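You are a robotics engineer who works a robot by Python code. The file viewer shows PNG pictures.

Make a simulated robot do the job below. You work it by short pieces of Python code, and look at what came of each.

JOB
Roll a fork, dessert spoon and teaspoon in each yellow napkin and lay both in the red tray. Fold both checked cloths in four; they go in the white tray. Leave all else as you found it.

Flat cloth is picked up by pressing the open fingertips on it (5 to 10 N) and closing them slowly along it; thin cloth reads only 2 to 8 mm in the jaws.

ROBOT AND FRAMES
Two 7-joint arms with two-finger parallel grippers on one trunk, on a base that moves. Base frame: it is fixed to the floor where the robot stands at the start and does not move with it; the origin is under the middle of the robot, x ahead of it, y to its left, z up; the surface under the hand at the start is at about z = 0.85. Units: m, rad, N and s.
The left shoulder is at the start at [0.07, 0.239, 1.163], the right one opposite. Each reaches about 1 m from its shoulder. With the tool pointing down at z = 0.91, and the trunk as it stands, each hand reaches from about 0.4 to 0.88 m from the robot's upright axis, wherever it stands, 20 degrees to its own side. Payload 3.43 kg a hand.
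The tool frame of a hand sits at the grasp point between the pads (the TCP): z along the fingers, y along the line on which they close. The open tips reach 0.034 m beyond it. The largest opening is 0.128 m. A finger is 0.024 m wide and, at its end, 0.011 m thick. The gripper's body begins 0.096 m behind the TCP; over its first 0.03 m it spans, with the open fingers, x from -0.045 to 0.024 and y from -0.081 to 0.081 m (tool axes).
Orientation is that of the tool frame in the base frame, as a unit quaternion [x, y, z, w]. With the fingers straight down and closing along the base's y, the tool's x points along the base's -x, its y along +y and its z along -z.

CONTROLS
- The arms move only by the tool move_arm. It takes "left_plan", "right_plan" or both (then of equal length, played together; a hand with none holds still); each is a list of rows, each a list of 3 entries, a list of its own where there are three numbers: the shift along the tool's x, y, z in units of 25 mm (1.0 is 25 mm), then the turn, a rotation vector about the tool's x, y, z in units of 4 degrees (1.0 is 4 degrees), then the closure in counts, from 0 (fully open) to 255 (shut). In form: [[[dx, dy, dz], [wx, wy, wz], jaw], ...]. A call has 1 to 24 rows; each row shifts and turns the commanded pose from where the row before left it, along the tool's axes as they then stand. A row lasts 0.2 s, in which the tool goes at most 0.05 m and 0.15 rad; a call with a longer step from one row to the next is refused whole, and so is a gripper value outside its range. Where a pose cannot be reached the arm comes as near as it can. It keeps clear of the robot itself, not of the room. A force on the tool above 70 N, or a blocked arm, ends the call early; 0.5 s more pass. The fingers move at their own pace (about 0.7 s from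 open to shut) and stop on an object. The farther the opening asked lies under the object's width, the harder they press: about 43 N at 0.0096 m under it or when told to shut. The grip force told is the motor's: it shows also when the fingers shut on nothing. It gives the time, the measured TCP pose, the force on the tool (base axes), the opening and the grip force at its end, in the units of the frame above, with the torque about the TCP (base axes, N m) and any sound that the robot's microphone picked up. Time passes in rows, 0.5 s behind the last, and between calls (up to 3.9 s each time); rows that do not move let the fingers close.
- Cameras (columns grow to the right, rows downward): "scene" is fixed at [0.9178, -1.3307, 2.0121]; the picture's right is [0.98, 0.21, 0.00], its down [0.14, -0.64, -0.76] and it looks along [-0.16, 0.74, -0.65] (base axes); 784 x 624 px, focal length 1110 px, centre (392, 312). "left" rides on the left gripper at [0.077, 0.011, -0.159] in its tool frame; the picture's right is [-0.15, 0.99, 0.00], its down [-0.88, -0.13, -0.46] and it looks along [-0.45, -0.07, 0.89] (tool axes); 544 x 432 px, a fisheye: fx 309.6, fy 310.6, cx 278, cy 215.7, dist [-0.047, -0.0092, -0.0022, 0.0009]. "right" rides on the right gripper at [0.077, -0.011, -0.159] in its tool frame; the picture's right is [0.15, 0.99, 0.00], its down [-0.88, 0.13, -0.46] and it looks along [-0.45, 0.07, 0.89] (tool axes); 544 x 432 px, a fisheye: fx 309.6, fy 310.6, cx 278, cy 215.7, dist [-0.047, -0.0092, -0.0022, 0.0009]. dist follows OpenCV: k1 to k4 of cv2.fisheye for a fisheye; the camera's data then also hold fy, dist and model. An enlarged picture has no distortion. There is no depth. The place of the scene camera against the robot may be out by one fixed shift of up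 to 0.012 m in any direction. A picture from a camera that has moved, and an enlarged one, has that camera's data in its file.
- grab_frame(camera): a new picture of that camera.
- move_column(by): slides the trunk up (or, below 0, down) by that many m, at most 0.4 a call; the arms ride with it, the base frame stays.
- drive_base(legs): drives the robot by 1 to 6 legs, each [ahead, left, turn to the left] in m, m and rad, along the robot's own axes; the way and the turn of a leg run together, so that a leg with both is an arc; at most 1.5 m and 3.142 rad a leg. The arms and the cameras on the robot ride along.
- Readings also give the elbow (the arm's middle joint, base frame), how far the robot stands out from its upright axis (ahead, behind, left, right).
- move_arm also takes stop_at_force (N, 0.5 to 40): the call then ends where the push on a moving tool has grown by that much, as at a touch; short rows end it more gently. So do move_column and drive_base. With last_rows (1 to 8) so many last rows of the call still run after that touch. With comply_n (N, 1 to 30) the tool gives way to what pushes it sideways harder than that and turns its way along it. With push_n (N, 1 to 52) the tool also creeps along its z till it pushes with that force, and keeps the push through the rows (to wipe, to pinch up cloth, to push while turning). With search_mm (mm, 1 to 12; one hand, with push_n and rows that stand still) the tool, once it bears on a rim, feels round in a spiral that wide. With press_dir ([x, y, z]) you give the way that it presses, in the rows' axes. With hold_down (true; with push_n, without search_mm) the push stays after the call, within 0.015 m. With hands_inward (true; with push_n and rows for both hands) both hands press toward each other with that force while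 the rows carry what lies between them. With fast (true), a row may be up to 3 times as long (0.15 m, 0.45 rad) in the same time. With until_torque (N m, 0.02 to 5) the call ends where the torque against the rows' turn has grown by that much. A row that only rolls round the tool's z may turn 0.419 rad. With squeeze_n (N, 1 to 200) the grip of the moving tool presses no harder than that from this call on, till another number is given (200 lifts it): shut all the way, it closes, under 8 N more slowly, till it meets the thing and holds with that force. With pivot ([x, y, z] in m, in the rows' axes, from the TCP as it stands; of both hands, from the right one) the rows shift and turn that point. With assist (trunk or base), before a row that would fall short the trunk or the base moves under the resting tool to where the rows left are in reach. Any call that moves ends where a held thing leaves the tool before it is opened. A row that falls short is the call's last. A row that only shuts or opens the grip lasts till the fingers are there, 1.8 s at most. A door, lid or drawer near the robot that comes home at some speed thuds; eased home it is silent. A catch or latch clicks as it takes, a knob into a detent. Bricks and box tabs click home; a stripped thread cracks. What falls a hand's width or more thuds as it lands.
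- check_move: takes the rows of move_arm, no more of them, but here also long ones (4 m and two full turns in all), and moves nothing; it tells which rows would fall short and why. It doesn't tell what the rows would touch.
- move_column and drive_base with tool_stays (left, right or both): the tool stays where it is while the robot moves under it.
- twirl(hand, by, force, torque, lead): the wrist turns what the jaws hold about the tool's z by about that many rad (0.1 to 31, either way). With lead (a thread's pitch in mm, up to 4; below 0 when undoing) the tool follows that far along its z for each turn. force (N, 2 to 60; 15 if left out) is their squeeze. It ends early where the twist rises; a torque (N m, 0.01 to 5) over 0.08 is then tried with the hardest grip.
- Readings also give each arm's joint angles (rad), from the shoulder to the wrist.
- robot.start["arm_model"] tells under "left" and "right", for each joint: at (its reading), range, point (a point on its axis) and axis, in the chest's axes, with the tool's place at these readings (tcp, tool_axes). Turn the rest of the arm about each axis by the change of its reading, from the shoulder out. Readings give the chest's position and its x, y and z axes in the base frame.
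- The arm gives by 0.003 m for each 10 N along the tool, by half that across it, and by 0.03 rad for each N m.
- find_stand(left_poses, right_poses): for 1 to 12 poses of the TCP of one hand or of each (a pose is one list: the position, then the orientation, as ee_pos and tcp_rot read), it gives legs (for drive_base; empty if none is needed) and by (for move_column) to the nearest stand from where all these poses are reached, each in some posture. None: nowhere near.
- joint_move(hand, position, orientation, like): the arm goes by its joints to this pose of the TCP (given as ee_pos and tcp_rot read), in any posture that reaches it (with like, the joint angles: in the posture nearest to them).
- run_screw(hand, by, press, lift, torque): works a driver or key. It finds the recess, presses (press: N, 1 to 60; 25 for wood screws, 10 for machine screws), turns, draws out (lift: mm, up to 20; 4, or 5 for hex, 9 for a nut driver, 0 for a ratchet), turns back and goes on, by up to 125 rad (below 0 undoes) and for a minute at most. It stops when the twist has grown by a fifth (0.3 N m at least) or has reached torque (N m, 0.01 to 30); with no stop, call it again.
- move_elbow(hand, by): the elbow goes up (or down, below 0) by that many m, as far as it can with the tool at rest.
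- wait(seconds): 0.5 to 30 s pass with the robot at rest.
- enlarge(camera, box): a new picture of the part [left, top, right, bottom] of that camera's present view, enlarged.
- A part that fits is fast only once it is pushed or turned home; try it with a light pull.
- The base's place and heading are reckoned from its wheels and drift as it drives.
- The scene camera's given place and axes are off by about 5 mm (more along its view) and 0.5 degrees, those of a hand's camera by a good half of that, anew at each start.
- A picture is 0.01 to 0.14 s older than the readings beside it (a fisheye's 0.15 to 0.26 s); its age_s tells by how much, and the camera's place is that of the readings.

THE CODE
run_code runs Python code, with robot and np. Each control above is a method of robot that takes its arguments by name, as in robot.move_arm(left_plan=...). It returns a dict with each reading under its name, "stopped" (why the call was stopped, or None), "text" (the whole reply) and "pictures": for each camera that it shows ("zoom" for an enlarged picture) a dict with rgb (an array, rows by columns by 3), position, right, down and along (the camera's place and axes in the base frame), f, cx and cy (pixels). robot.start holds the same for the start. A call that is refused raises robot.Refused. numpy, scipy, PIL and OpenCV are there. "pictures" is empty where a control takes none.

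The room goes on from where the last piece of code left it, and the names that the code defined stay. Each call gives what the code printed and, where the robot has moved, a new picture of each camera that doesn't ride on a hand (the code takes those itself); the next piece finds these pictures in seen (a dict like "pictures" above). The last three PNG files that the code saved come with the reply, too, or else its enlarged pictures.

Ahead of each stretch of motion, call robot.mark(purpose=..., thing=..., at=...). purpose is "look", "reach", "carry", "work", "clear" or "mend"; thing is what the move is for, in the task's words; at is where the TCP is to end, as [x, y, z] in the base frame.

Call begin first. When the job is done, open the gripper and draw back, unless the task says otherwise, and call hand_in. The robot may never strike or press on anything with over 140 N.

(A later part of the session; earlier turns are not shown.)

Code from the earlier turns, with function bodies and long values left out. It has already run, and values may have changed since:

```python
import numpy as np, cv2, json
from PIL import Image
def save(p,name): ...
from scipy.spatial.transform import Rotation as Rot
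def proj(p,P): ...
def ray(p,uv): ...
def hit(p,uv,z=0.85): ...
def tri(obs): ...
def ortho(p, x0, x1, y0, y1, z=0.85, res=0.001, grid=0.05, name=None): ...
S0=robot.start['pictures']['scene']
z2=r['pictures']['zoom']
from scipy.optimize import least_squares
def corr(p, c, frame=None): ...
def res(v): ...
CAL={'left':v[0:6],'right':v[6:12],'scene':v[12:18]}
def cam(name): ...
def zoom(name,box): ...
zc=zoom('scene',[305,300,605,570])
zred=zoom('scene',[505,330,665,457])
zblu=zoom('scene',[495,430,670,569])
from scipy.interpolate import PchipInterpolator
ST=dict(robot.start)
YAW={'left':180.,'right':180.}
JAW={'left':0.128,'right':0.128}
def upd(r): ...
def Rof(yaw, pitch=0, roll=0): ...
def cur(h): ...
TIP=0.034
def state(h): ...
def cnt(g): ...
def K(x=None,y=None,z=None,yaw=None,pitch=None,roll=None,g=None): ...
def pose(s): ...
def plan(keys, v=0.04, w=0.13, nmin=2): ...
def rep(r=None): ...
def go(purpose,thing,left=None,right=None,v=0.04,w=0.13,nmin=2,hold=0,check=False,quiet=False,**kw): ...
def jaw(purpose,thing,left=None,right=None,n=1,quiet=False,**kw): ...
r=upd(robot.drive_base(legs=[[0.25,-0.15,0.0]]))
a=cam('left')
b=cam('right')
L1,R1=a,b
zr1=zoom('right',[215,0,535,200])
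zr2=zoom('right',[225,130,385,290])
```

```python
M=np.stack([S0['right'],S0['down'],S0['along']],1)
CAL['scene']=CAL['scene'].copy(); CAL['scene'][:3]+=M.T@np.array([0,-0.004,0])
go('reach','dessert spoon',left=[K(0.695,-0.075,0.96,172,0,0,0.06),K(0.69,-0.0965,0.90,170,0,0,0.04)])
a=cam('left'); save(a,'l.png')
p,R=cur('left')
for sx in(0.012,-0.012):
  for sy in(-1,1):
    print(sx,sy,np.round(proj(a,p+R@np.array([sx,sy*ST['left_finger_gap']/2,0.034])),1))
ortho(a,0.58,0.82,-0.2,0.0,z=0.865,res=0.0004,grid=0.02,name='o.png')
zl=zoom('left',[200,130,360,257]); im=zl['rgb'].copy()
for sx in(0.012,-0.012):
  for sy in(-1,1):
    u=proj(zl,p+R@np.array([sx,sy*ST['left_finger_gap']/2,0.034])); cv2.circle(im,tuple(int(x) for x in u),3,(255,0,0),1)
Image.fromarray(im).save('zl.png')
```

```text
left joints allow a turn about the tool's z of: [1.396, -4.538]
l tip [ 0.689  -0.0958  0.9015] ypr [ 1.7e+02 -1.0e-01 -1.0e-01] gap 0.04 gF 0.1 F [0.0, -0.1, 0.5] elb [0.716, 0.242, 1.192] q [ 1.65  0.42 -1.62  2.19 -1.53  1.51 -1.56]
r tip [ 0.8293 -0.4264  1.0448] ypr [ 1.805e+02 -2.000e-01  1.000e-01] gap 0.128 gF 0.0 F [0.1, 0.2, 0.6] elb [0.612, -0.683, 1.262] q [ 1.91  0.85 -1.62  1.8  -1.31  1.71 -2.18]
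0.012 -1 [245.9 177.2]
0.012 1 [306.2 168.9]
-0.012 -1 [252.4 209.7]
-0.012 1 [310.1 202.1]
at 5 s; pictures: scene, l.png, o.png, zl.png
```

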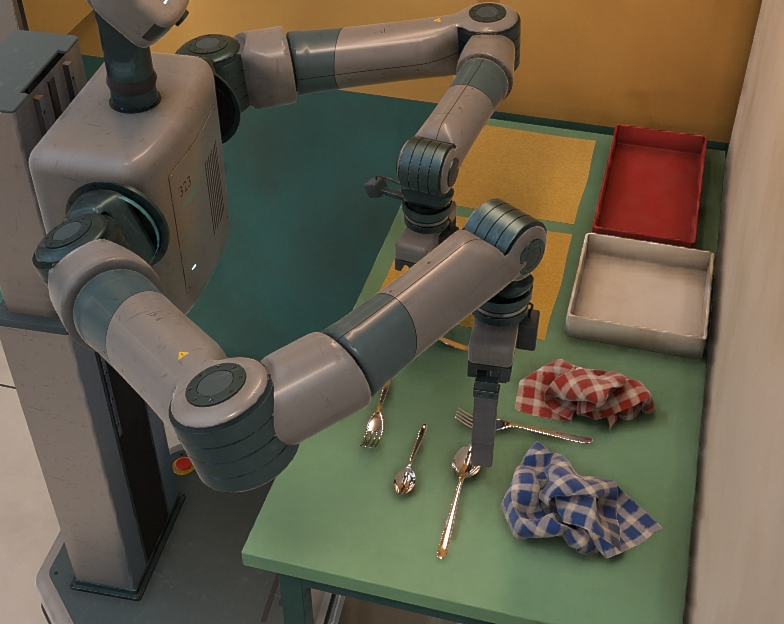

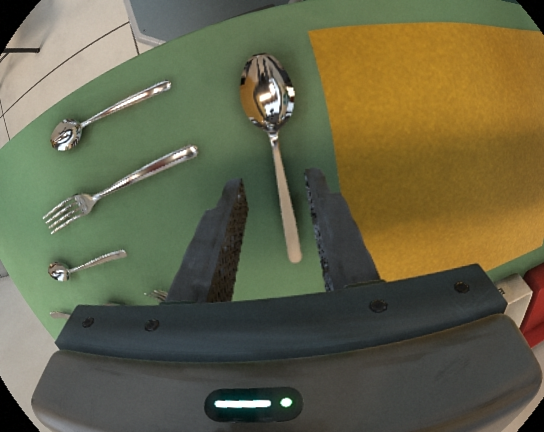

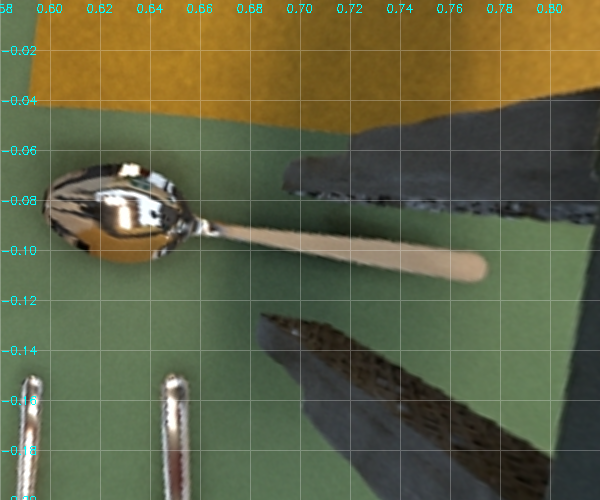

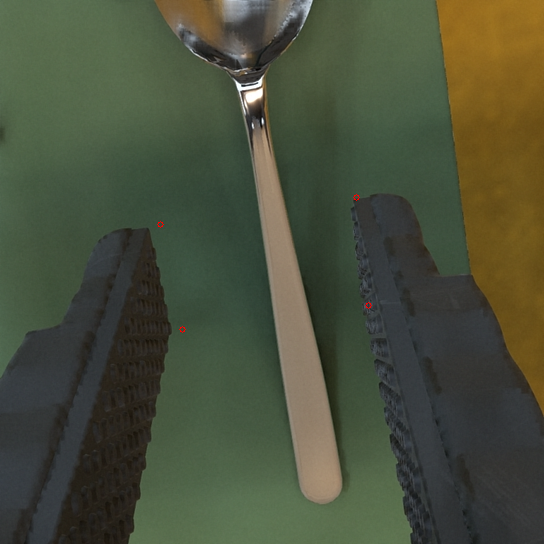

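```python
go('reach','dessert spoon',left=[K(0.688,-0.0955,0.855,171,0,0,0.034)],v=0.025)
jaw('reach','dessert spoon',left=0.0,squeeze_n=30)
```

```text
left joints allow a turn about the tool's z of: [1.396, -4.538]
l tip [ 0.6876 -0.0958  0.8544] ypr [1.709e+02 1.000e-01 2.000e-01] gap 0.034 gF 0.1 F [0.0, 0.1, 0.3] elb [0.718, 0.239, 1.159] q [ 1.57  0.41 -1.68  2.19 -1.64  1.48 -1.52]
r tip [ 0.8292 -0.4263  1.0449] ypr [180.6  -0.2  -0. ] gap 0.128 gF 0.2 F [-0.3, -0.4, 0.5] elb [0.612, -0.683, 1.262] q [ 1.91  0.85 -1.62  1.8  -1.31  1.71 -2.18]
left joints allow a turn about the tool's z of: [1.396, -4.538]
l tip [ 0.6878 -0.0954  0.8548] ypr [1.709e+02 0.000e+00 1.000e-01] gap 0.0062 gF 32.5 F [0.0, 0.3, 0.1] elb [0.718, 0.24, 1.159] q [ 1.57  0.41 -1.68  2.19 -1.64  1.48 -1.53]
r tip [ 0.8293 -0.4263  1.0449] ypr [180.5  -0.2  -0. ] gap 0.128 gF 0.0 F [-0.2, -0.2, 0.2] elb [0.612, -0.683, 1.262] q [ 1.91  0.85 -1.62  1.8  -1.31  1.71 -2.18]
at 8 s; pictures: scene
```

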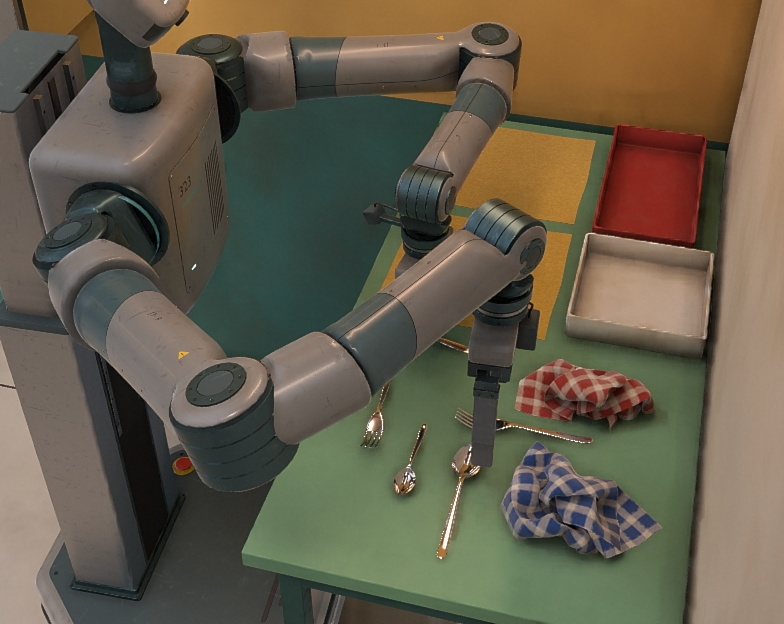

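```python
go('carry','dessert spoon',left=[K(0.689,-0.085,0.89,178),K(0.695,0.07,0.895,260),K(0.696,0.088,0.858,266.4)])
a=cam('left'); save(a,'l.png')
```

```text
left joints allow a turn about the tool's z of: [2.618, -3.142]
l tip [0.6961 0.088  0.8578] ypr [2.664e+02 1.000e-01 2.000e-01] gap 0.0062 gF 32.7 F [0.0, 0.1, -0.5] elb [0.602, 0.412, 1.164] q [ 1.59  0.9  -1.7   2.31 -1.65  1.48 -0.23]
r tip [ 0.8294 -0.4258  1.0449] ypr [180.5  -0.2  -0. ] gap 0.128 gF 0.1 F [0.4, 0.1, 0.6] elb [0.612, -0.683, 1.262] q [ 1.91  0.85 -1.62  1.8  -1.31  1.71 -2.18]
at 11 s; pictures: scene, l.png
```

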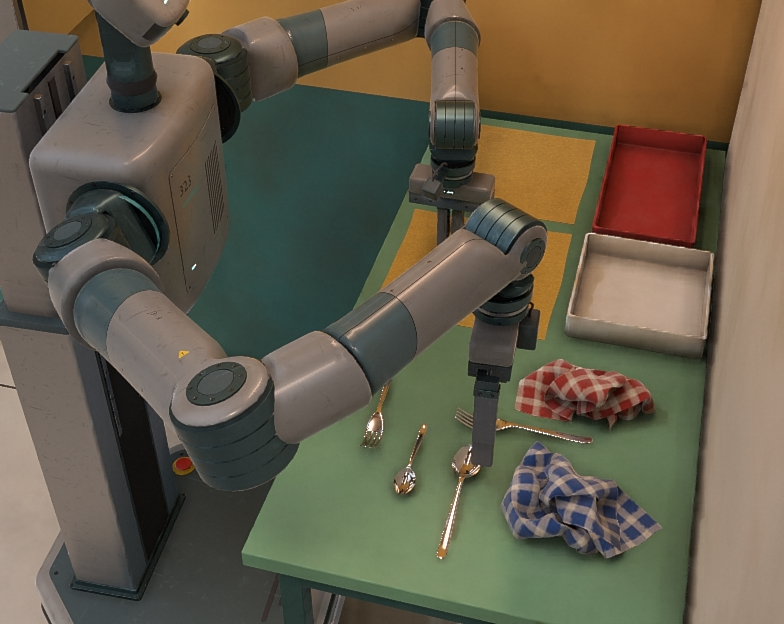

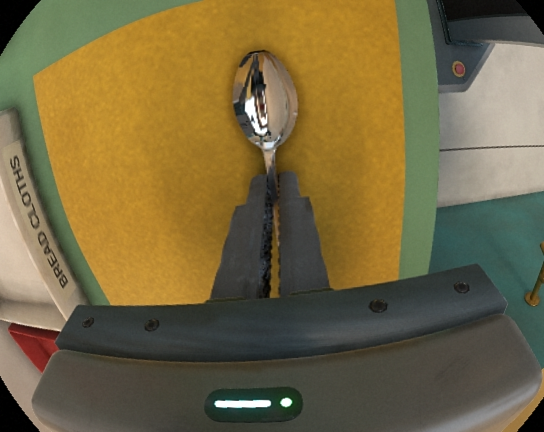

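```python
jaw('clear','dessert spoon',left=0.024,n=2,quiet=True)
go('reach','fork',left=[K(0.696,0.08,0.90,267,g=0.03),K(0.662,-0.21,0.915,270,g=0.034),K(0.659,-0.253,0.89,271,g=0.034)])
a=cam('left'); save(a,'l.png')
ortho(a,0.56,0.76,-0.40,-0.13,z=0.86,res=0.0004,grid=0.02,name='o.png')
```

```text
left joints allow a turn about the tool's z of: [3.316, -2.618]
l tip [ 0.66   -0.2531  0.891 ] ypr [ 2.711e+02  0.000e+00 -2.000e-01] gap 0.0342 gF 0.1 F [0.0, 0.3, 0.6] elb [0.742, 0.075, 1.192] q [ 1.65  0.02 -1.64  1.96 -1.53  1.48  0.38]
r tip [ 0.8293 -0.4265  1.0448] ypr [ 1.805e+02 -2.000e-01  1.000e-01] gap 0.128 gF 0.0 F [0.7, -0.1, 0.2] elb [0.612, -0.682, 1.262] q [ 1.91  0.85 -1.62  1.8  -1.31  1.71 -2.18]
at 16 s; pictures: scene, l.png, o.png
```

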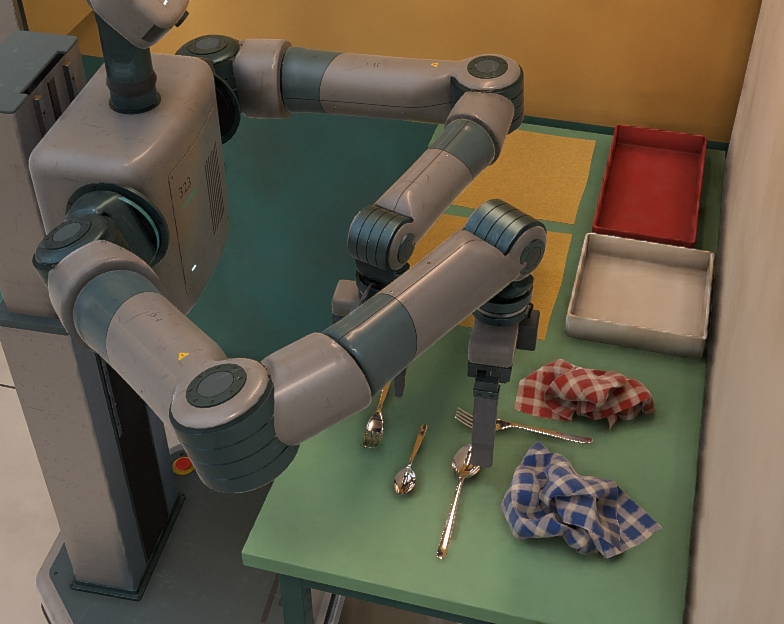

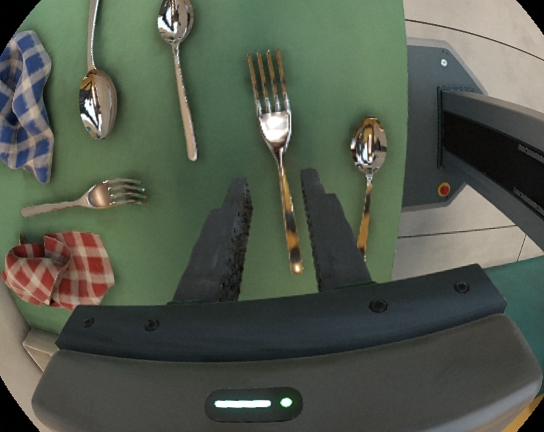

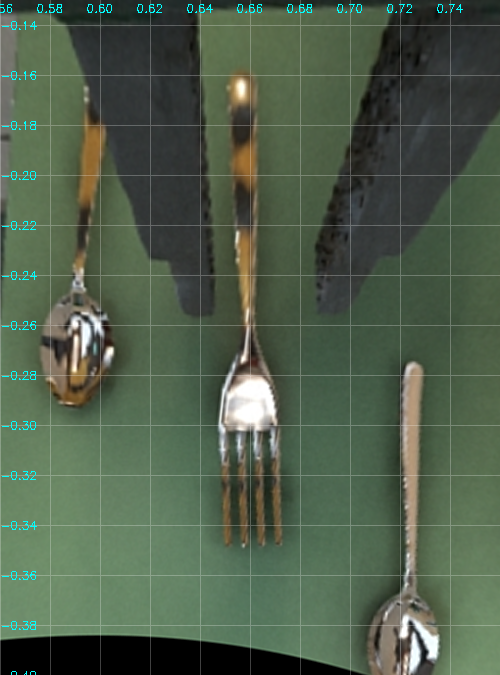

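```python
go('reach','fork',left=[K(0.659,-0.249,0.8545,271,0,0,0.03)],v=0.025,quiet=True)
r=jaw('reach','fork',left=0.0)
if ST['left_finger_gap']>0.002:
    go('carry','fork',left=[K(0.661,-0.235,0.895),K(0.694,0.06,0.915,267),K(0.6965,0.097,0.885,266.4)])
a=cam('left'); save(a,'l.png')
save(zoom('left',[190,20,350,200]),'zl.png')
```

```text
left joints allow a turn about the tool's z of: [3.316, -2.618]
l tip [ 0.6588 -0.2488  0.8544] ypr [2.711e+02 1.000e-01 2.000e-01] gap 0.0062 gF 36.3 F [0.3, 0.2, 0.3] elb [0.743, 0.075, 1.169] q [ 1.6   0.02 -1.7   1.97 -1.6   1.45  0.39]
r tip [ 0.8294 -0.4265  1.0448] ypr [ 1.805e+02 -2.000e-01  1.000e-01] gap 0.128 gF 0.0 F [0.7, -0.2, 0.3] elb [0.612, -0.682, 1.262] q [ 1.91  0.85 -1.62  1.8  -1.31  1.71 -2.18]
left joints allow a turn about the tool's z of: [2.618, -3.142]
l tip [0.6975 0.0972 0.8852] ypr [266.3   0.3   0.3] gap 0.0062 gF 35.7 F [0.1, 0.1, 0.1] elb [0.594, 0.419, 1.177] q [ 1.62  0.92 -1.66  2.31 -1.59  1.52 -0.26]
r tip [ 0.8293 -0.4255  1.0451] ypr [180.5  -0.2  -0. ] gap 0.128 gF 0.1 F [0.4, -0.3, 0.5] elb [0.612, -0.6831, 1.263] q [ 1.9   0.85 -1.63  1.8  -1.31  1.71 -2.18]
at 21 s; pictures: scene, l.png, zl.png
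```

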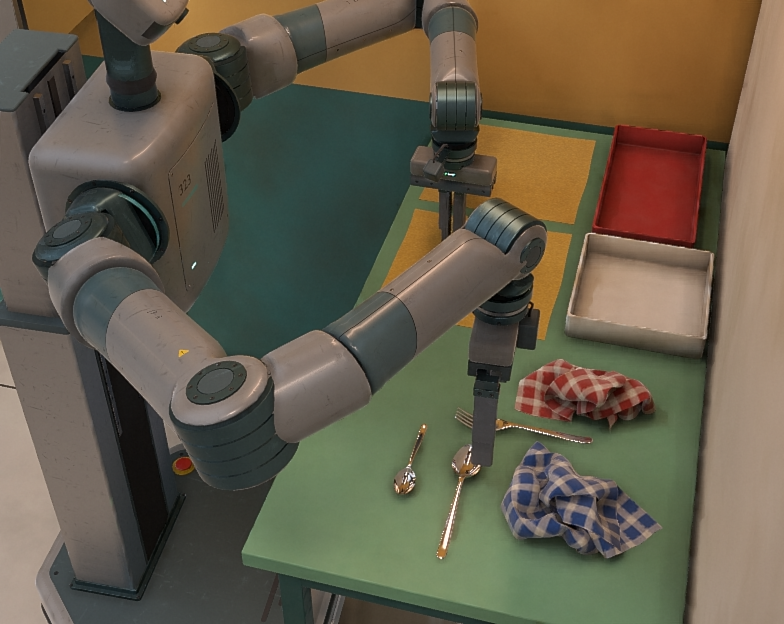

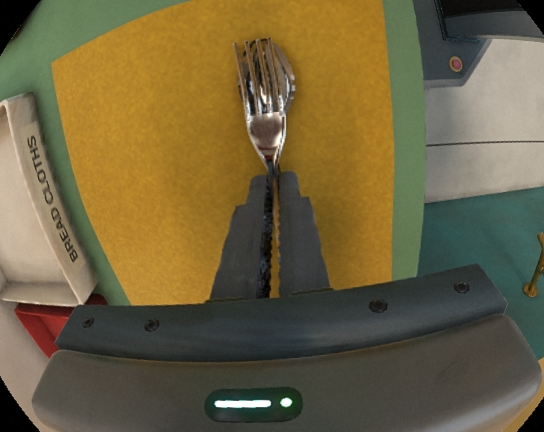

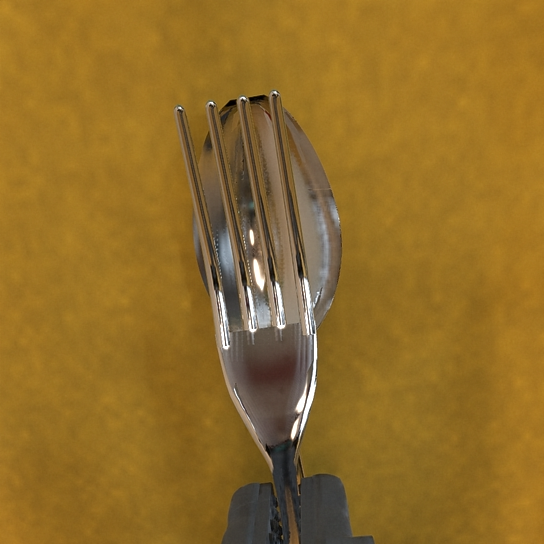

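```python
go('carry','fork',left=[K(0.696,0.094,0.867,266.4,0,0)],v=0.005,stop_at_force=3)
```

```text
left joints allow a turn about the tool's z of: [2.618, -3.142]
l tip [0.6954 0.0939 0.8674] ypr [ 2.663e+02 -1.000e-01 -2.000e-01] gap 0.0062 gF 35.8 F [0.5, 0.1, -0.1] elb [0.596, 0.418, 1.171] q [ 1.62  0.92 -1.7   2.31 -1.61  1.48 -0.26]
r tip [ 0.8293 -0.4255  1.0452] ypr [180.5  -0.2  -0. ] gap 0.128 gF 0.1 F [0.4, -0.1, 0.7] elb [0.612, -0.682, 1.26] q [ 1.91  0.85 -1.62  1.8  -1.31  1.72 -2.18]
at 23 s; pictures: scene
```

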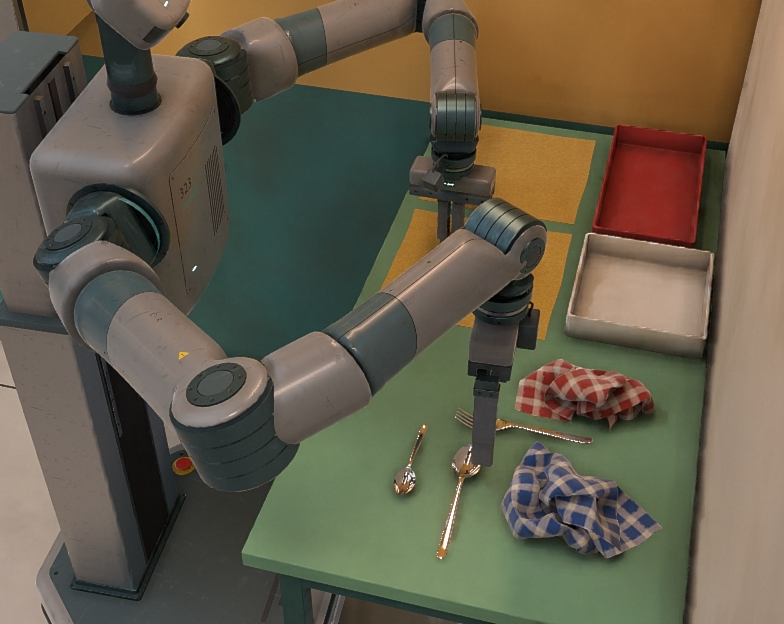

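```python
go('carry','fork',left=[K(0.696,0.094,0.862,266.4,0,0)],v=0.003,stop_at_force=3)
jaw('clear','fork',left=0.02,n=3,quiet=True)
a=cam('left'); save(a,'l.png')
save(zoom('left',[170,20,390,300]),'zl.png')
```

```text
STOPPED: stopped in row 2 (left hand): the force on the tool changed by as much as was asked; the commanded pose now lies on the row's line, as far along as the tool got
left joints allow a turn about the tool's z of: [2.618, -3.142] | stopped in row 2 (left hand): the force on the tool changed by as much as was asked; the commanded pose now lies on the row's line, as far along as the tool got
l tip [0.6963 0.0934 0.866 ] ypr [ 2.663e+02 -1.000e-01 -2.000e-01] gap 0.0062 gF 35.4 F [0.1, 0.1, 0.3] elb [0.596, 0.417, 1.169] q [ 1.62  0.92 -1.7   2.31 -1.61  1.48 -0.26]
r tip [ 0.8296 -0.4255  1.0448] ypr [180.5  -0.2  -0. ] gap 0.128 gF 0.1 F [0.9, 0.0, 0.0] elb [0.612, -0.682, 1.26] q [ 1.91  0.85 -1.62  1.8  -1.31  1.72 -2.18]
at 25 s; pictures: scene, l.png, zl.png
```

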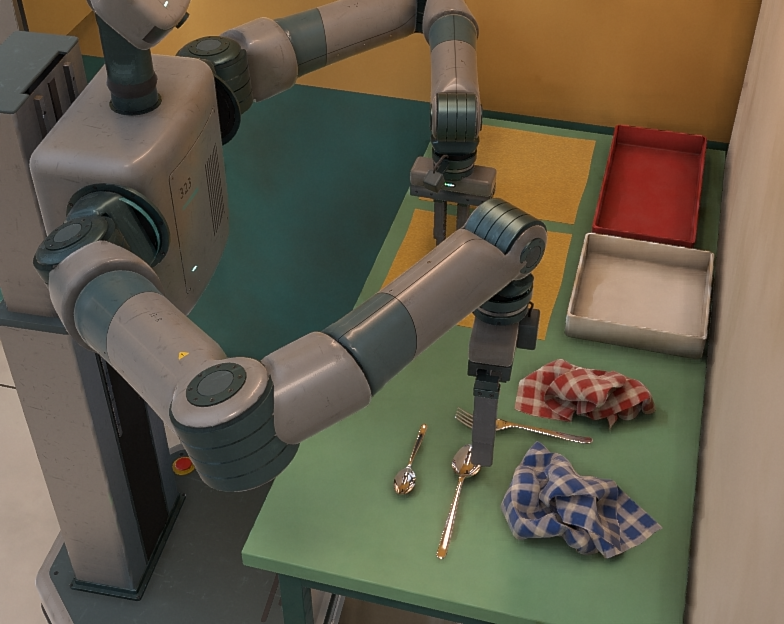

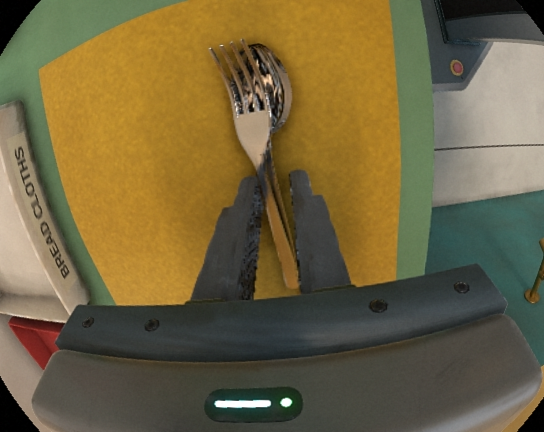

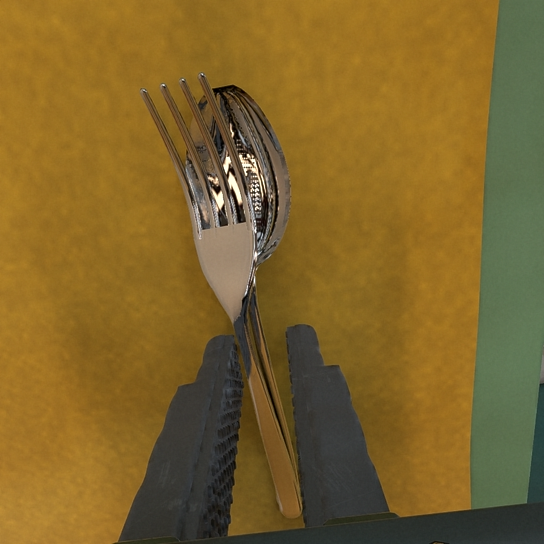

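```python
go('reach','teaspoon',left=[K(0.696,0.092,0.90,266.4,g=0.03),K(0.685,0.04,0.925),K(0.60,-0.19,0.91,266,g=0.034),K(0.5935,-0.223,0.88,266,g=0.034)])
a=cam('left'); save(a,'l.png')
ortho(a,0.54,0.74,-0.33,-0.1,z=0.858,res=0.0004,grid=0.02,name='o.png')
```

```text
left joints allow a turn about the tool's z of: [3.491, -2.443]
l tip [ 0.5946 -0.2233  0.8783] ypr [ 2.664e+02 -2.000e-01  1.000e-01] gap 0.0332 gF 0.0 F [0.1, 0.2, 0.1] elb [0.742, 0.078, 1.192] q [ 1.65  0.03 -1.67  2.18 -1.56  1.44  0.5 ]
r tip [ 0.8293 -0.4265  1.0448] ypr [ 1.805e+02 -2.000e-01  1.000e-01] gap 0.128 gF 0.1 F [-0.4, 0.3, 0.3] elb [0.612, -0.682, 1.261] q [ 1.91  0.85 -1.62  1.8  -1.31  1.71 -2.18]
at 28 s; pictures: scene, l.png, o.png
```

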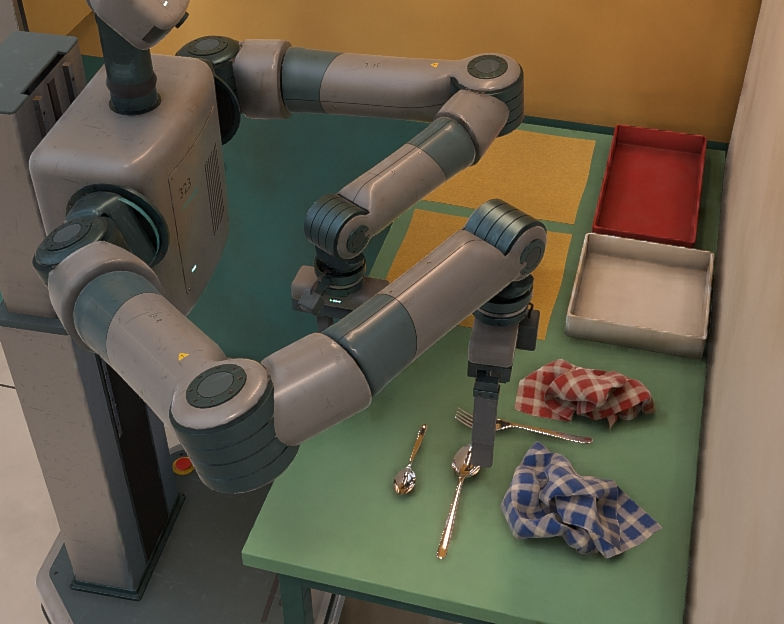

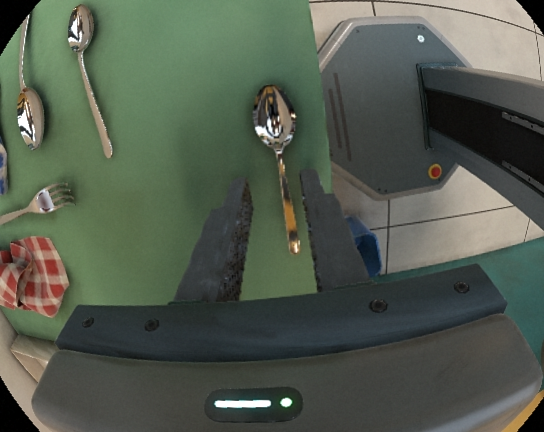

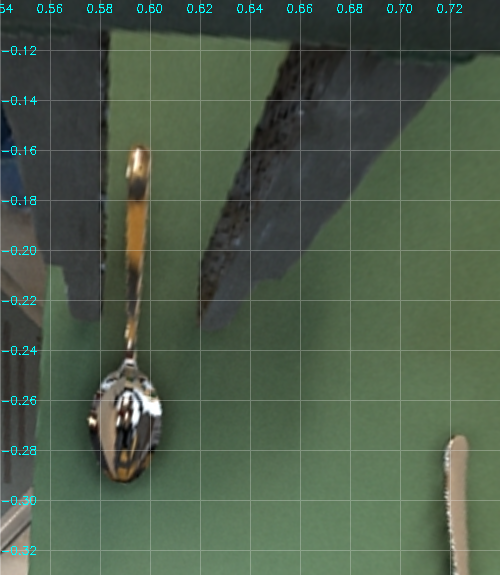

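```python
go('reach','teaspoon',left=[K(0.5932,-0.223,0.8535,267,0,0,0.028)],v=0.02,quiet=True)
r=jaw('reach','teaspoon',left=0.0)
if ST['left_finger_gap']>0.002:
    go('carry','teaspoon',left=[K(0.597,-0.21,0.895),K(0.675,0.08,0.925,267),K(0.684,0.125,0.90,266.4)])
a=cam('left'); save(a,'l.png')
ortho(a,0.58,0.80,-0.06,0.22,z=0.862,res=0.0004,grid=0.02,name='o.png')
```

```text
left joints allow a turn about the tool's z of: [3.491, -2.443]
l tip [ 0.5934 -0.2227  0.8539] ypr [ 2.668e+02  1.000e-01 -1.000e-01] gap 0.0049 gF 43.1 F [0.4, 0.6, 1.9] elb [0.743, 0.076, 1.174] q [ 1.61  0.03 -1.71  2.18 -1.62  1.43  0.52]
r tip [ 0.8293 -0.4264  1.0449] ypr [ 1.805e+02 -2.000e-01  1.000e-01] gap 0.128 gF 0.0 F [-0.4, 0.4, 0.3] elb [0.612, -0.682, 1.261] q [ 1.91  0.85 -1.62  1.8  -1.31  1.71 -2.18]
left joints allow a turn about the tool's z of: [2.618, -3.316]
l tip [0.6832 0.1265 0.8992] ypr [ 2.668e+02  2.000e-01 -0.000e+00] gap 0.005 gF 26.8 F [0.0, 0.1, 0.0] elb [0.561, 0.444, 1.185] q [ 1.69  1.02 -1.67  2.35 -1.53  1.52 -0.31]
r tip [ 0.8294 -0.4255  1.045 ] ypr [180.5  -0.2  -0. ] gap 0.128 gF 0.1 F [0.3, 0.4, 0.2] elb [0.612, -0.682, 1.26] q [ 1.91  0.85 -1.62  1.8  -1.31  1.72 -2.18]
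at 34 s; pictures: scene, l.png, o.png
```

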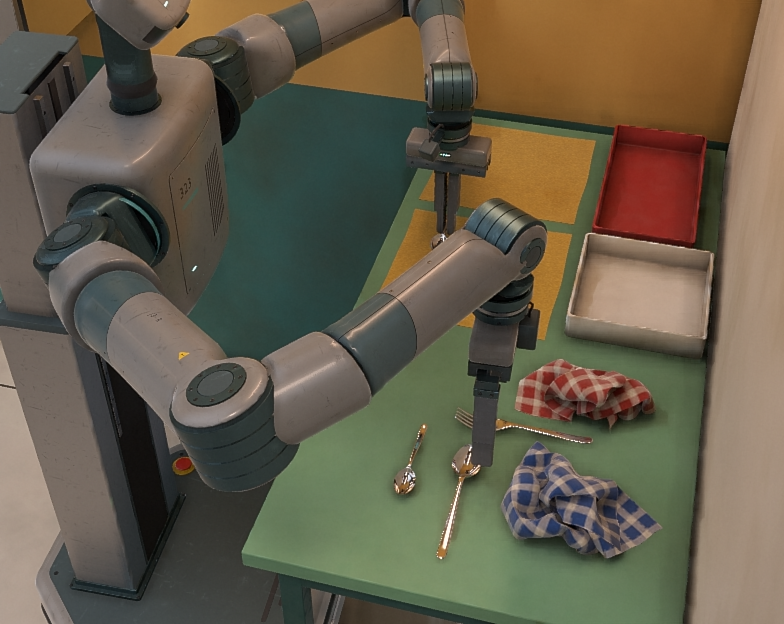

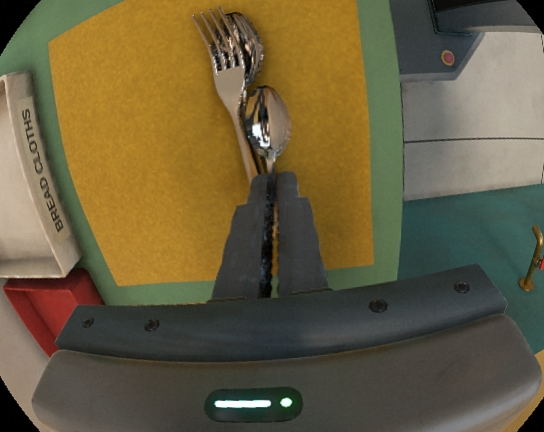

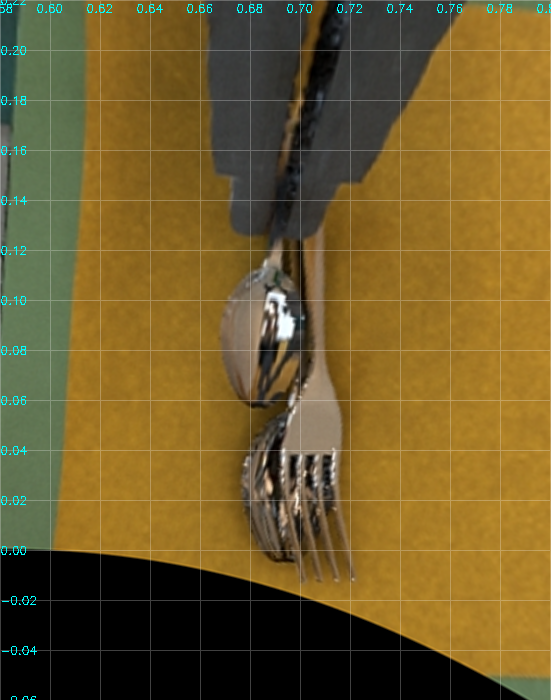

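```python
go('carry','teaspoon',left=[K(0.682,0.128,0.872,266.4,0,0)],v=0.015,quiet=True)
go('carry','teaspoon',left=[K(0.682,0.128,0.858,266.4,0,0)],v=0.004,stop_at_force=3)
jaw('clear','teaspoon',left=0.014,n=2,quiet=True)
a=cam('left'); save(a,'l.png')
```

```text
STOPPED: stopped in row 5 (left hand): the force on the tool changed by as much as was asked; the commanded pose now lies on the row's line, as far along as the tool got
left joints allow a turn about the tool's z of: [2.618, -3.316] | stopped in row 5 (left hand): the force on the tool changed by as much as was asked; the commanded pose now lies on the row's line, as far along as the tool got
l tip [0.6823 0.1272 0.8603] ypr [ 2.663e+02 -0.000e+00 -2.000e-01] gap 0.005 gF 27.0 F [-0.1, 0.0, 1.6] elb [0.563, 0.444, 1.163] q [ 1.6   1.02 -1.7   2.34 -1.64  1.48 -0.32]
r tip [ 0.8293 -0.4254  1.045 ] ypr [180.5  -0.2  -0. ] gap 0.128 gF 0.1 F [0.6, 0.4, 0.0] elb [0.612, -0.682, 1.26] q [ 1.91  0.85 -1.62  1.8  -1.31  1.72 -2.18]
at 38 s; pictures: scene, l.png
```

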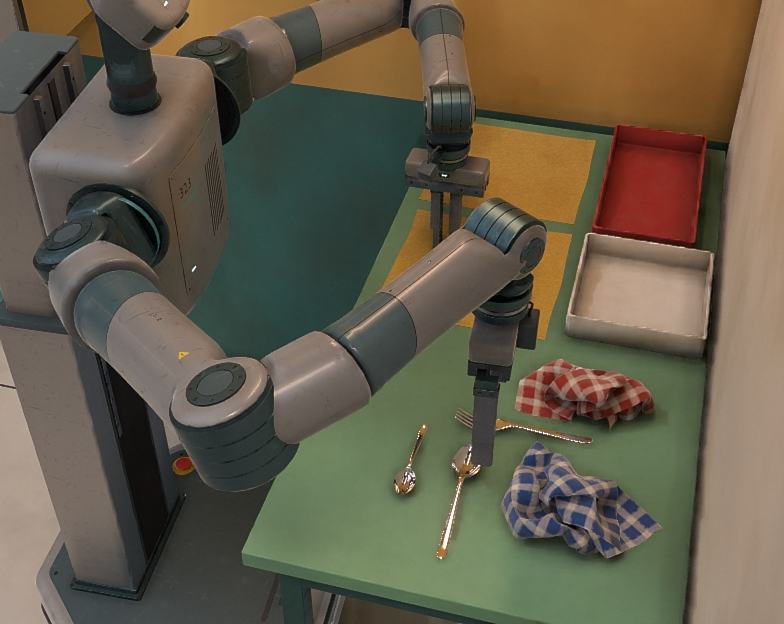

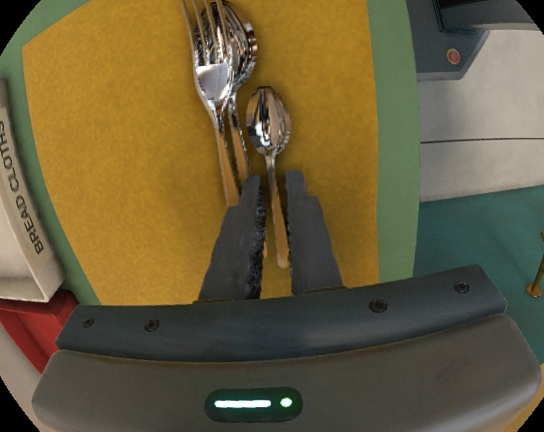

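```python
AM=robot.start['arm_model']
def fk(h,q):
    m=AM[h]; R=np.eye(3); t=np.zeros(3); pts=[]
    for i in range(7):
        p=np.array(m['point'][i]); ax=np.array(m['axis'][i]); ax=ax/np.linalg.norm(ax); pts.append(R@p+t)
        Ri=Rot.from_rotvec(ax*(q[i]-m['at'][i])).as_matrix()
        t=R@(p-Ri@p)+t; R=R@Ri
    return R@np.array(m['tcp'])+t, R@np.array(m['tool_axes']).T, np.array(pts)
def chest(dz=0,dxy=(0,0)):
    return np.array(ST['chest position'])+[dxy[0],dxy[1],dz], np.array(ST['chest axes']).T
def ik(h,s,dz=0,dxy=(0,0),q0=None,welb=0.02):
    c,C=chest(dz,dxy); p,R=pose(np.array(s,float)); p=C.T@(p-c); R=C.T@R
    rg=np.array(AM[h]['range']); q0=np.array(ST[h+'_joint angles'] if q0 is None else q0)
    lo,hi=rg[:,0]+0.04,rg[:,1]-0.04; q0=np.clip(q0,lo+1e-3,hi-1e-3)
    def f(q):
        P,Q,_=fk(h,q); U,_,V=np.linalg.svd(R.T@Q)
        return np.r_[(P-p)*10,Rot.from_matrix(U@V).as_rotvec()*2,welb*(q-q0)[:6]]
    s_=least_squares(f,q0,bounds=(lo,hi)); P,Q,pts=fk(h,s_.x)
    return np.round(np.linalg.norm(s_.fun[:6]),3),np.round(s_.x,2),np.round(C@pts[3]+c,3)
c,C=chest(); print(C@fk('left',ST['left_joint angles'])[0]+c,ST['left_ee_pos'])
for dz in(0,0.12,0.22):
  print('dz',dz)
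  for nm,x,pt in(('pinch',0.615,0),('end',0.74,-30),('end',0.74,-45),('far',0.88,0),('far',0.88,-10),('tail',0.60,25),('tail',0.60,45)):
    print(nm,pt,'L',*ik('left',[x,0.19,0.855,356.4,pt,0],dz),'R',*ik('right',[x-0.012,0.0,0.855,-3.6,pt,0],dz,q0=[1.6,0.4,-1.6,1.6,-1.5,1.5,1]))
```

```text
[0.67902436 0.12735874 0.89664225] [0.6822, 0.1271, 0.8943]
dz 0
pinch 0 L 0.039 [ 1.58  1.26 -1.71  2.47 -1.66  1.49  1.14] [0.471 0.494 1.156] R 0.0 [ 1.56 -0.1  -1.66  1.98 -1.61  1.49  2.15] [ 0.74  -0.308  1.152]
end -30 L 0.0 [ 1.55  0.86 -1.73  1.64 -1.23  1.77  0.72] [0.616 0.399 1.148] R 0.0 [ 1.44 -0.08 -1.56  1.2  -1.2   1.69  1.37] [ 0.738 -0.314  1.103]
end -45 L 0.0 [ 1.49  0.73 -1.75  1.38 -1.11  1.96  0.62] [0.649 0.36  1.126] R 0.001 [ 1.36 -0.17 -1.51  0.87 -1.09  1.88  1.21] [ 0.725 -0.275  1.074]
far 0 L 0.0 [ 1.58  0.86 -1.68  1.63 -1.57  1.47  0.7 ] [0.616 0.399 1.159] R 0.0 [ 1.56 -0.08 -1.65  1.19 -1.55  1.49  1.35] [ 0.741 -0.313  1.151]
far -10 L 0.0 [ 1.57  0.76 -1.68  1.44 -1.45  1.6   0.59] [0.643 0.37  1.156] R 0.0 [ 1.53 -0.15 -1.61  0.95 -1.43  1.6   1.17] [ 0.736 -0.286  1.139]
tail 25 L 0.81 [ 1.23  1.49 -1.42  2.47 -1.79  1.23  0.89] [0.374 0.519 1.142] R 0.0 [ 1.67 -0.31 -1.8   2.18 -1.9   1.65  2.59] [ 0.713 -0.22   1.192]
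tail 45 L 1.081 [ 1.87  2.02 -2.45  2.47 -2.25  0.42  0.43] [0.158 0.488 1.086] R 0.268 [ 1.52 -0.36 -1.88  2.26 -2.18  1.97  2.66] [ 0.705 -0.201  1.129]
dz 0.12
pinch 0 L 0.0 [ 1.35  1.2  -1.87  2.39 -2.01  1.3   1.19] [0.486 0.484 1.23 ] R 0.0 [ 1.37 -0.1  -1.83  1.9  -1.84  1.42  2.12] [ 0.73  -0.308  1.185]
end -30 L 0.0 [ 1.37  0.8  -1.77  1.53 -1.35  1.62  0.64] [0.624 0.382 1.208] R 0.0 [ 1.27 -0.12 -1.64  1.06 -1.32  1.59  1.25] [ 0.72  -0.299  1.154]
end -45 L 0.0 [ 1.31  0.66 -1.76  1.22 -1.23  1.84  0.49] [0.656 0.334 1.18 ] R 0.001 [ 1.2  -0.27 -1.57  0.6  -1.24  1.83  0.98] [ 0.694 -0.237  1.134]
far 0 L 0.0 [ 1.4   0.82 -1.73  1.55 -1.68  1.29  0.69] [0.623 0.387 1.222] R 0.0 [ 1.39 -0.11 -1.74  1.1  -1.67  1.36  1.31] [ 0.731 -0.301  1.198]
far -10 L 0.0 [ 1.4   0.72 -1.72  1.35 -1.54  1.43  0.55] [0.648 0.356 1.216] R 0.001 [ 1.36 -0.19 -1.68  0.83 -1.53  1.47  1.09] [ 0.722 -0.269  1.189]
tail 25 L 0.476 [ 1.05  1.4  -1.79  2.47 -2.56  1.    1.26] [0.397 0.511 1.22 ] R 0.0 [ 1.44 -0.33 -2.05  2.07 -2.16  1.61  2.59] [ 0.707 -0.216  1.214]
tail 45 L 0.444 [-0.7   0.24  0.35  2.47 -2.58  0.94 -0.16] [0.071 0.206 0.943] R 0.166 [ 1.24 -0.36 -2.13  2.09 -2.49  1.97  2.61] [ 0.68  -0.204  1.136]
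dz 0.22
pinch 0 L 0.0 [ 1.16  1.12 -1.93  2.22 -2.2   1.14  1.21] [0.503 0.467 1.283] R 0.0 [ 1.2  -0.1  -1.94  1.76 -2.    1.34  2.05] [ 0.708 -0.308  1.216]
end -30 L 0.0 [ 1.21  0.72 -1.79  1.36 -1.43  1.5   0.55] [0.63  0.356 1.253] R 0.001 [ 1.13 -0.19 -1.69  0.83 -1.41  1.52  1.08] [ 0.691 -0.269  1.2  ]
end -45 L 0.001 [ 1.15  0.55 -1.75  0.97 -1.32  1.76  0.35] [0.659 0.293 1.218] R 0.143 [ 1.07 -0.36 -1.57  0.31 -1.39  1.73  0.77] [ 0.658 -0.2    1.193]
far 0 L 0.0 [ 1.26  0.75 -1.76  1.41 -1.75  1.14  0.65] [0.629 0.364 1.27 ] R 0.0 [ 1.24 -0.17 -1.79  0.9  -1.74  1.25  1.21] [ 0.709 -0.276  1.237]
far -10 L 0.0 [ 1.25  0.65 -1.73  1.19 -1.59  1.3   0.48] [0.653 0.33  1.261] R 0.001 [ 1.2  -0.29 -1.72  0.53 -1.58  1.36  0.91] [ 0.689 -0.226  1.231]
tail 25 L 0.014 [-0.45  0.63 -0.09  2.42 -2.82  1.42  0.44] [0.188 0.341 1.051] R 0.0 [ 1.25 -0.32 -2.21  1.91 -2.35  1.55  2.55] [ 0.689 -0.224  1.234]
tail 45 L 0.001 [-0.67  0.13  0.23  2.37 -2.82  0.93 -0.16] [0.073 0.156 1.029] R 0.0 [ 1.02 -0.36 -2.3   1.86 -2.69  1.94  2.56] [ 0.64  -0.208  1.157]
at 38 s; pictures: none, as the robot has not moved
```

```python
def column(by,purpose,thing,**kw):
    robot.mark(purpose=purpose,thing=thing,at=[float(a) for a in cur('left')[0]+[0,0,0 if kw else by]])
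    r=upd(robot.move_column(by=by,**kw)); rep(r); return r
column(0.12,'clear','teaspoon')
NO=np.array([0.5925,-0.0425]); NU=np.array([0.998,-0.063]); NV=np.array([0.061,0.998])
def N(s,t): return NO+s*NU+t*NV
kl=[K(*N(0.04,0.24),0.95,330,0,0,0.04),K(*N(0.010,0.253),0.885,356.5,0,0,0.044)]
kr=[K(0.70,-0.20,1.02,70,0,0,0.07),K(*N(0.010,0.027),0.885,-3.5,0,0,0.044)]
go('reach','yellow napkin',left=kl,right=kr,check=True)
```

```text
l tip [0.6831 0.1276 0.9793] ypr [ 2.662e+02 -1.000e-01 -1.000e-01] gap 0.0143 gF 0.1 F [0.2, -0.1, 0.1] elb [0.562, 0.444, 1.282] q [ 1.59  1.02 -1.7   2.34 -1.64  1.48 -0.32]
r tip [ 0.8297 -0.4259  1.1644] ypr [180.5  -0.2  -0. ] gap 0.128 gF 0.1 F [0.1, -0.1, 0.3] elb [0.612, -0.682, 1.38] q [ 1.91  0.85 -1.62  1.8  -1.31  1.71 -2.18]
26 rows; every row is in reach
at 40 s; pictures: scene
```

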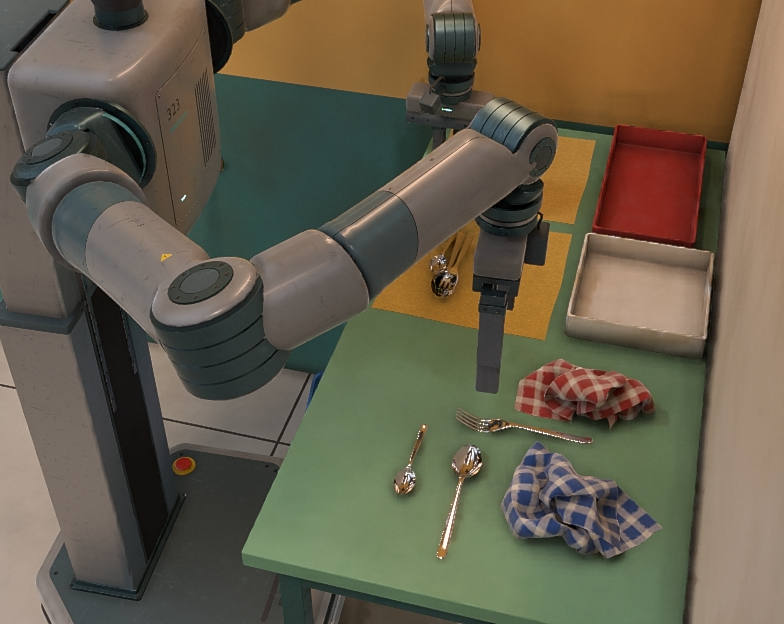

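```python
go('reach','yellow napkin',left=kl,right=kr,w=0.142,v=0.044)
a=cam('left'); b=cam('right')
def both(a,b,name='h.png'):
    Image.fromarray(np.hstack([a['rgb'],b['rgb']]).astype(np.uint8)).save(name)
both(a,b)
i1=ortho(a,0.55,0.80,0.08,0.28,z=0.852,res=0.0005,grid=0.02,name='o.png')
i2=ortho(b,0.55,0.80,-0.08,0.12,z=0.852,res=0.0005,grid=0.02,name='o2.png')
```

```text
left joints allow a turn about the tool's z of: [4.189, -1.92] | right joints allow a turn about the tool's z of: [0.873, -5.061]
l tip [0.617  0.2089 0.8853] ypr [ 3.564e+02 -1.000e-01 -1.000e-01] gap 0.0423 gF 0.0 F [0.2, 0.4, 0.3] elb [0.46, 0.496, 1.243] q [ 1.38  1.28 -1.79  2.42 -1.92  1.35  1.11]
r tip [ 0.6028 -0.0163  0.8863] ypr [-3.3  0.   0.1] gap 0.0449 gF 0.0 F [0.9, -0.1, 0.4] elb [0.74, -0.308, 1.264] q [ 1.56 -0.1  -1.91  1.99 -1.73  1.26  2.19]
at 46 s; pictures: scene, h.png, o.png, o2.png
```

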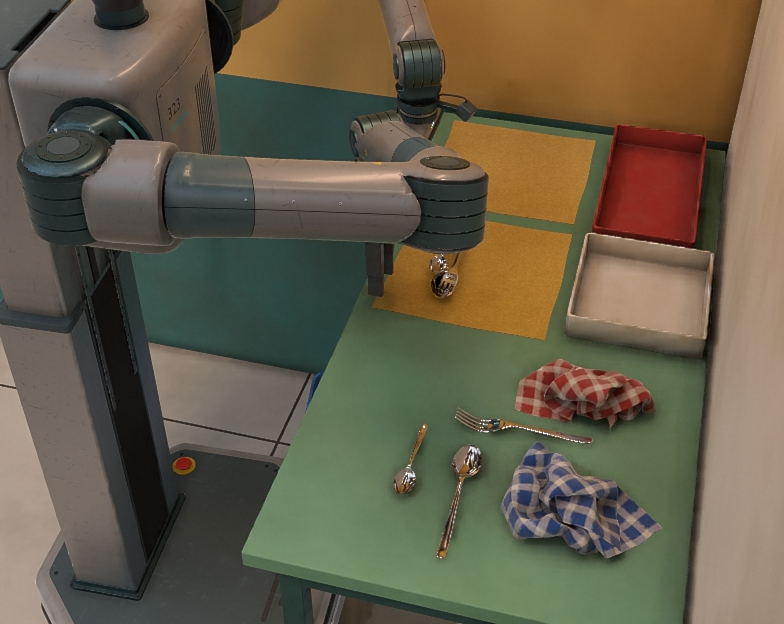

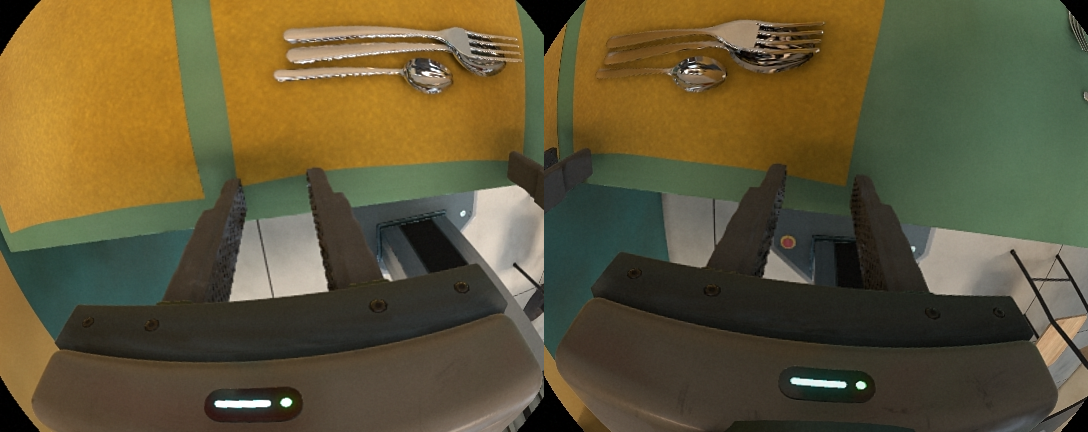

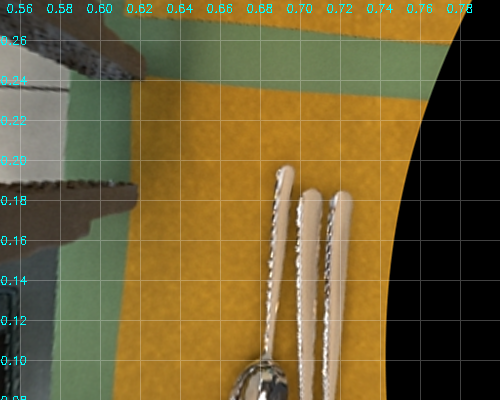

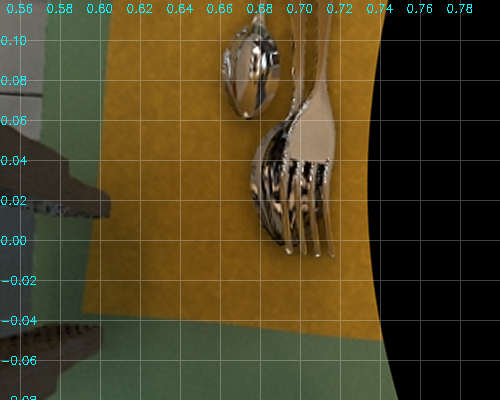

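```python
def raw(name): return robot.grab_frame(camera=name)['pictures'][name]
def uncorr(p,c):
    q=dict(p); M2=np.stack([p['right'],p['down'],p['along']],1); M=M2@Rot.from_rotvec(c[3:6]).as_matrix().T
    q['position']=p['position']-M@c[:3]; q['right'],q['down'],q['along']=M.T; return q
def yellow(im):
    im=im.astype(np.float32); return (im[...,0]-im[...,1]*0.9)/(im.sum(-1)+30)*3
CP={'a':(0.5925,-0.040),'b':(0.612,0.239),'c':(0.889,0.219),'d':(0.872,-0.060),'e':(0.612,0.269),'f':(0.628,0.545),'g':(0.891,0.249),'h':(0.907,0.528)}
def findc(p,xy):
    res=0.0005; h=0.025
    im=ortho(p,xy[0]-h,xy[0]+h,xy[1]-h,xy[1]+h,z=0.851,res=res,grid=0)
    y=cv2.GaussianBlur(yellow(im),(0,0),1.0)
    c=np.array([[[50.,50.]]],np.float32)
    cv2.cornerSubPix(y,c,(22,22),(-1,-1),(3,50,0.01))
    P=np.array([xy[0]-h+c[0,0,0]*res,xy[1]+h-c[0,0,1]*res,0.851]); cv2.circle(im,(int(c[0,0,0]),int(c[0,0,1])),2,(255,0,0),1)
    return P,im[:100,:100]
views=[('left',L1,'abcdefh'),('right',R1,'d'),('right',corr(zr1,np.zeros(6)),'ad'),('left',a,'ef'),('right',b,'ab'),('scene',corr(z2,CAL['scene']),'abcdefgh')]
OBS=[];tiles=[]
for nm,p,ks in views:
    for k in ks:
        P,im=findc(p,CP[k]); OBS.append((nm,uncorr(p,CAL[nm]),k,proj(p,P))); tiles.append(im); print(nm,k,np.round(P[:2],4))
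while len(tiles)%8: tiles.append(np.zeros_like(tiles[0]))
Image.fromarray(np.vstack([np.hstack(tiles[i:i+8]) for i in range(0,len(tiles),8)])).save('o.png')
```

```text
left a [ 0.5908 -0.0416]
left b [0.6087 0.238 ]
left c [0.8887 0.2179]
left d [ 0.8711 -0.0614]
left e [0.6093 0.2673]
left f [0.6269 0.5434]
left h [0.9078 0.5261]
right d [ 0.872  -0.0639]
right a [ 0.5939 -0.0441]
right d [ 0.8721 -0.0633]
left e [0.6054 0.2685]
left f [0.6295 0.554 ]
right a [ 0.5915 -0.0391]
right b [0.6115 0.2396]
scene a [ 0.5926 -0.0435]
scene b [0.6094 0.2371]
scene c [0.8895 0.2186]
scene d [ 0.8723 -0.0621]
scene e [0.6101 0.2655]
scene f [0.627  0.5464]
scene g [0.8899 0.2466]
scene h [0.9071 0.5282]
at 46 s; pictures: o.png
```

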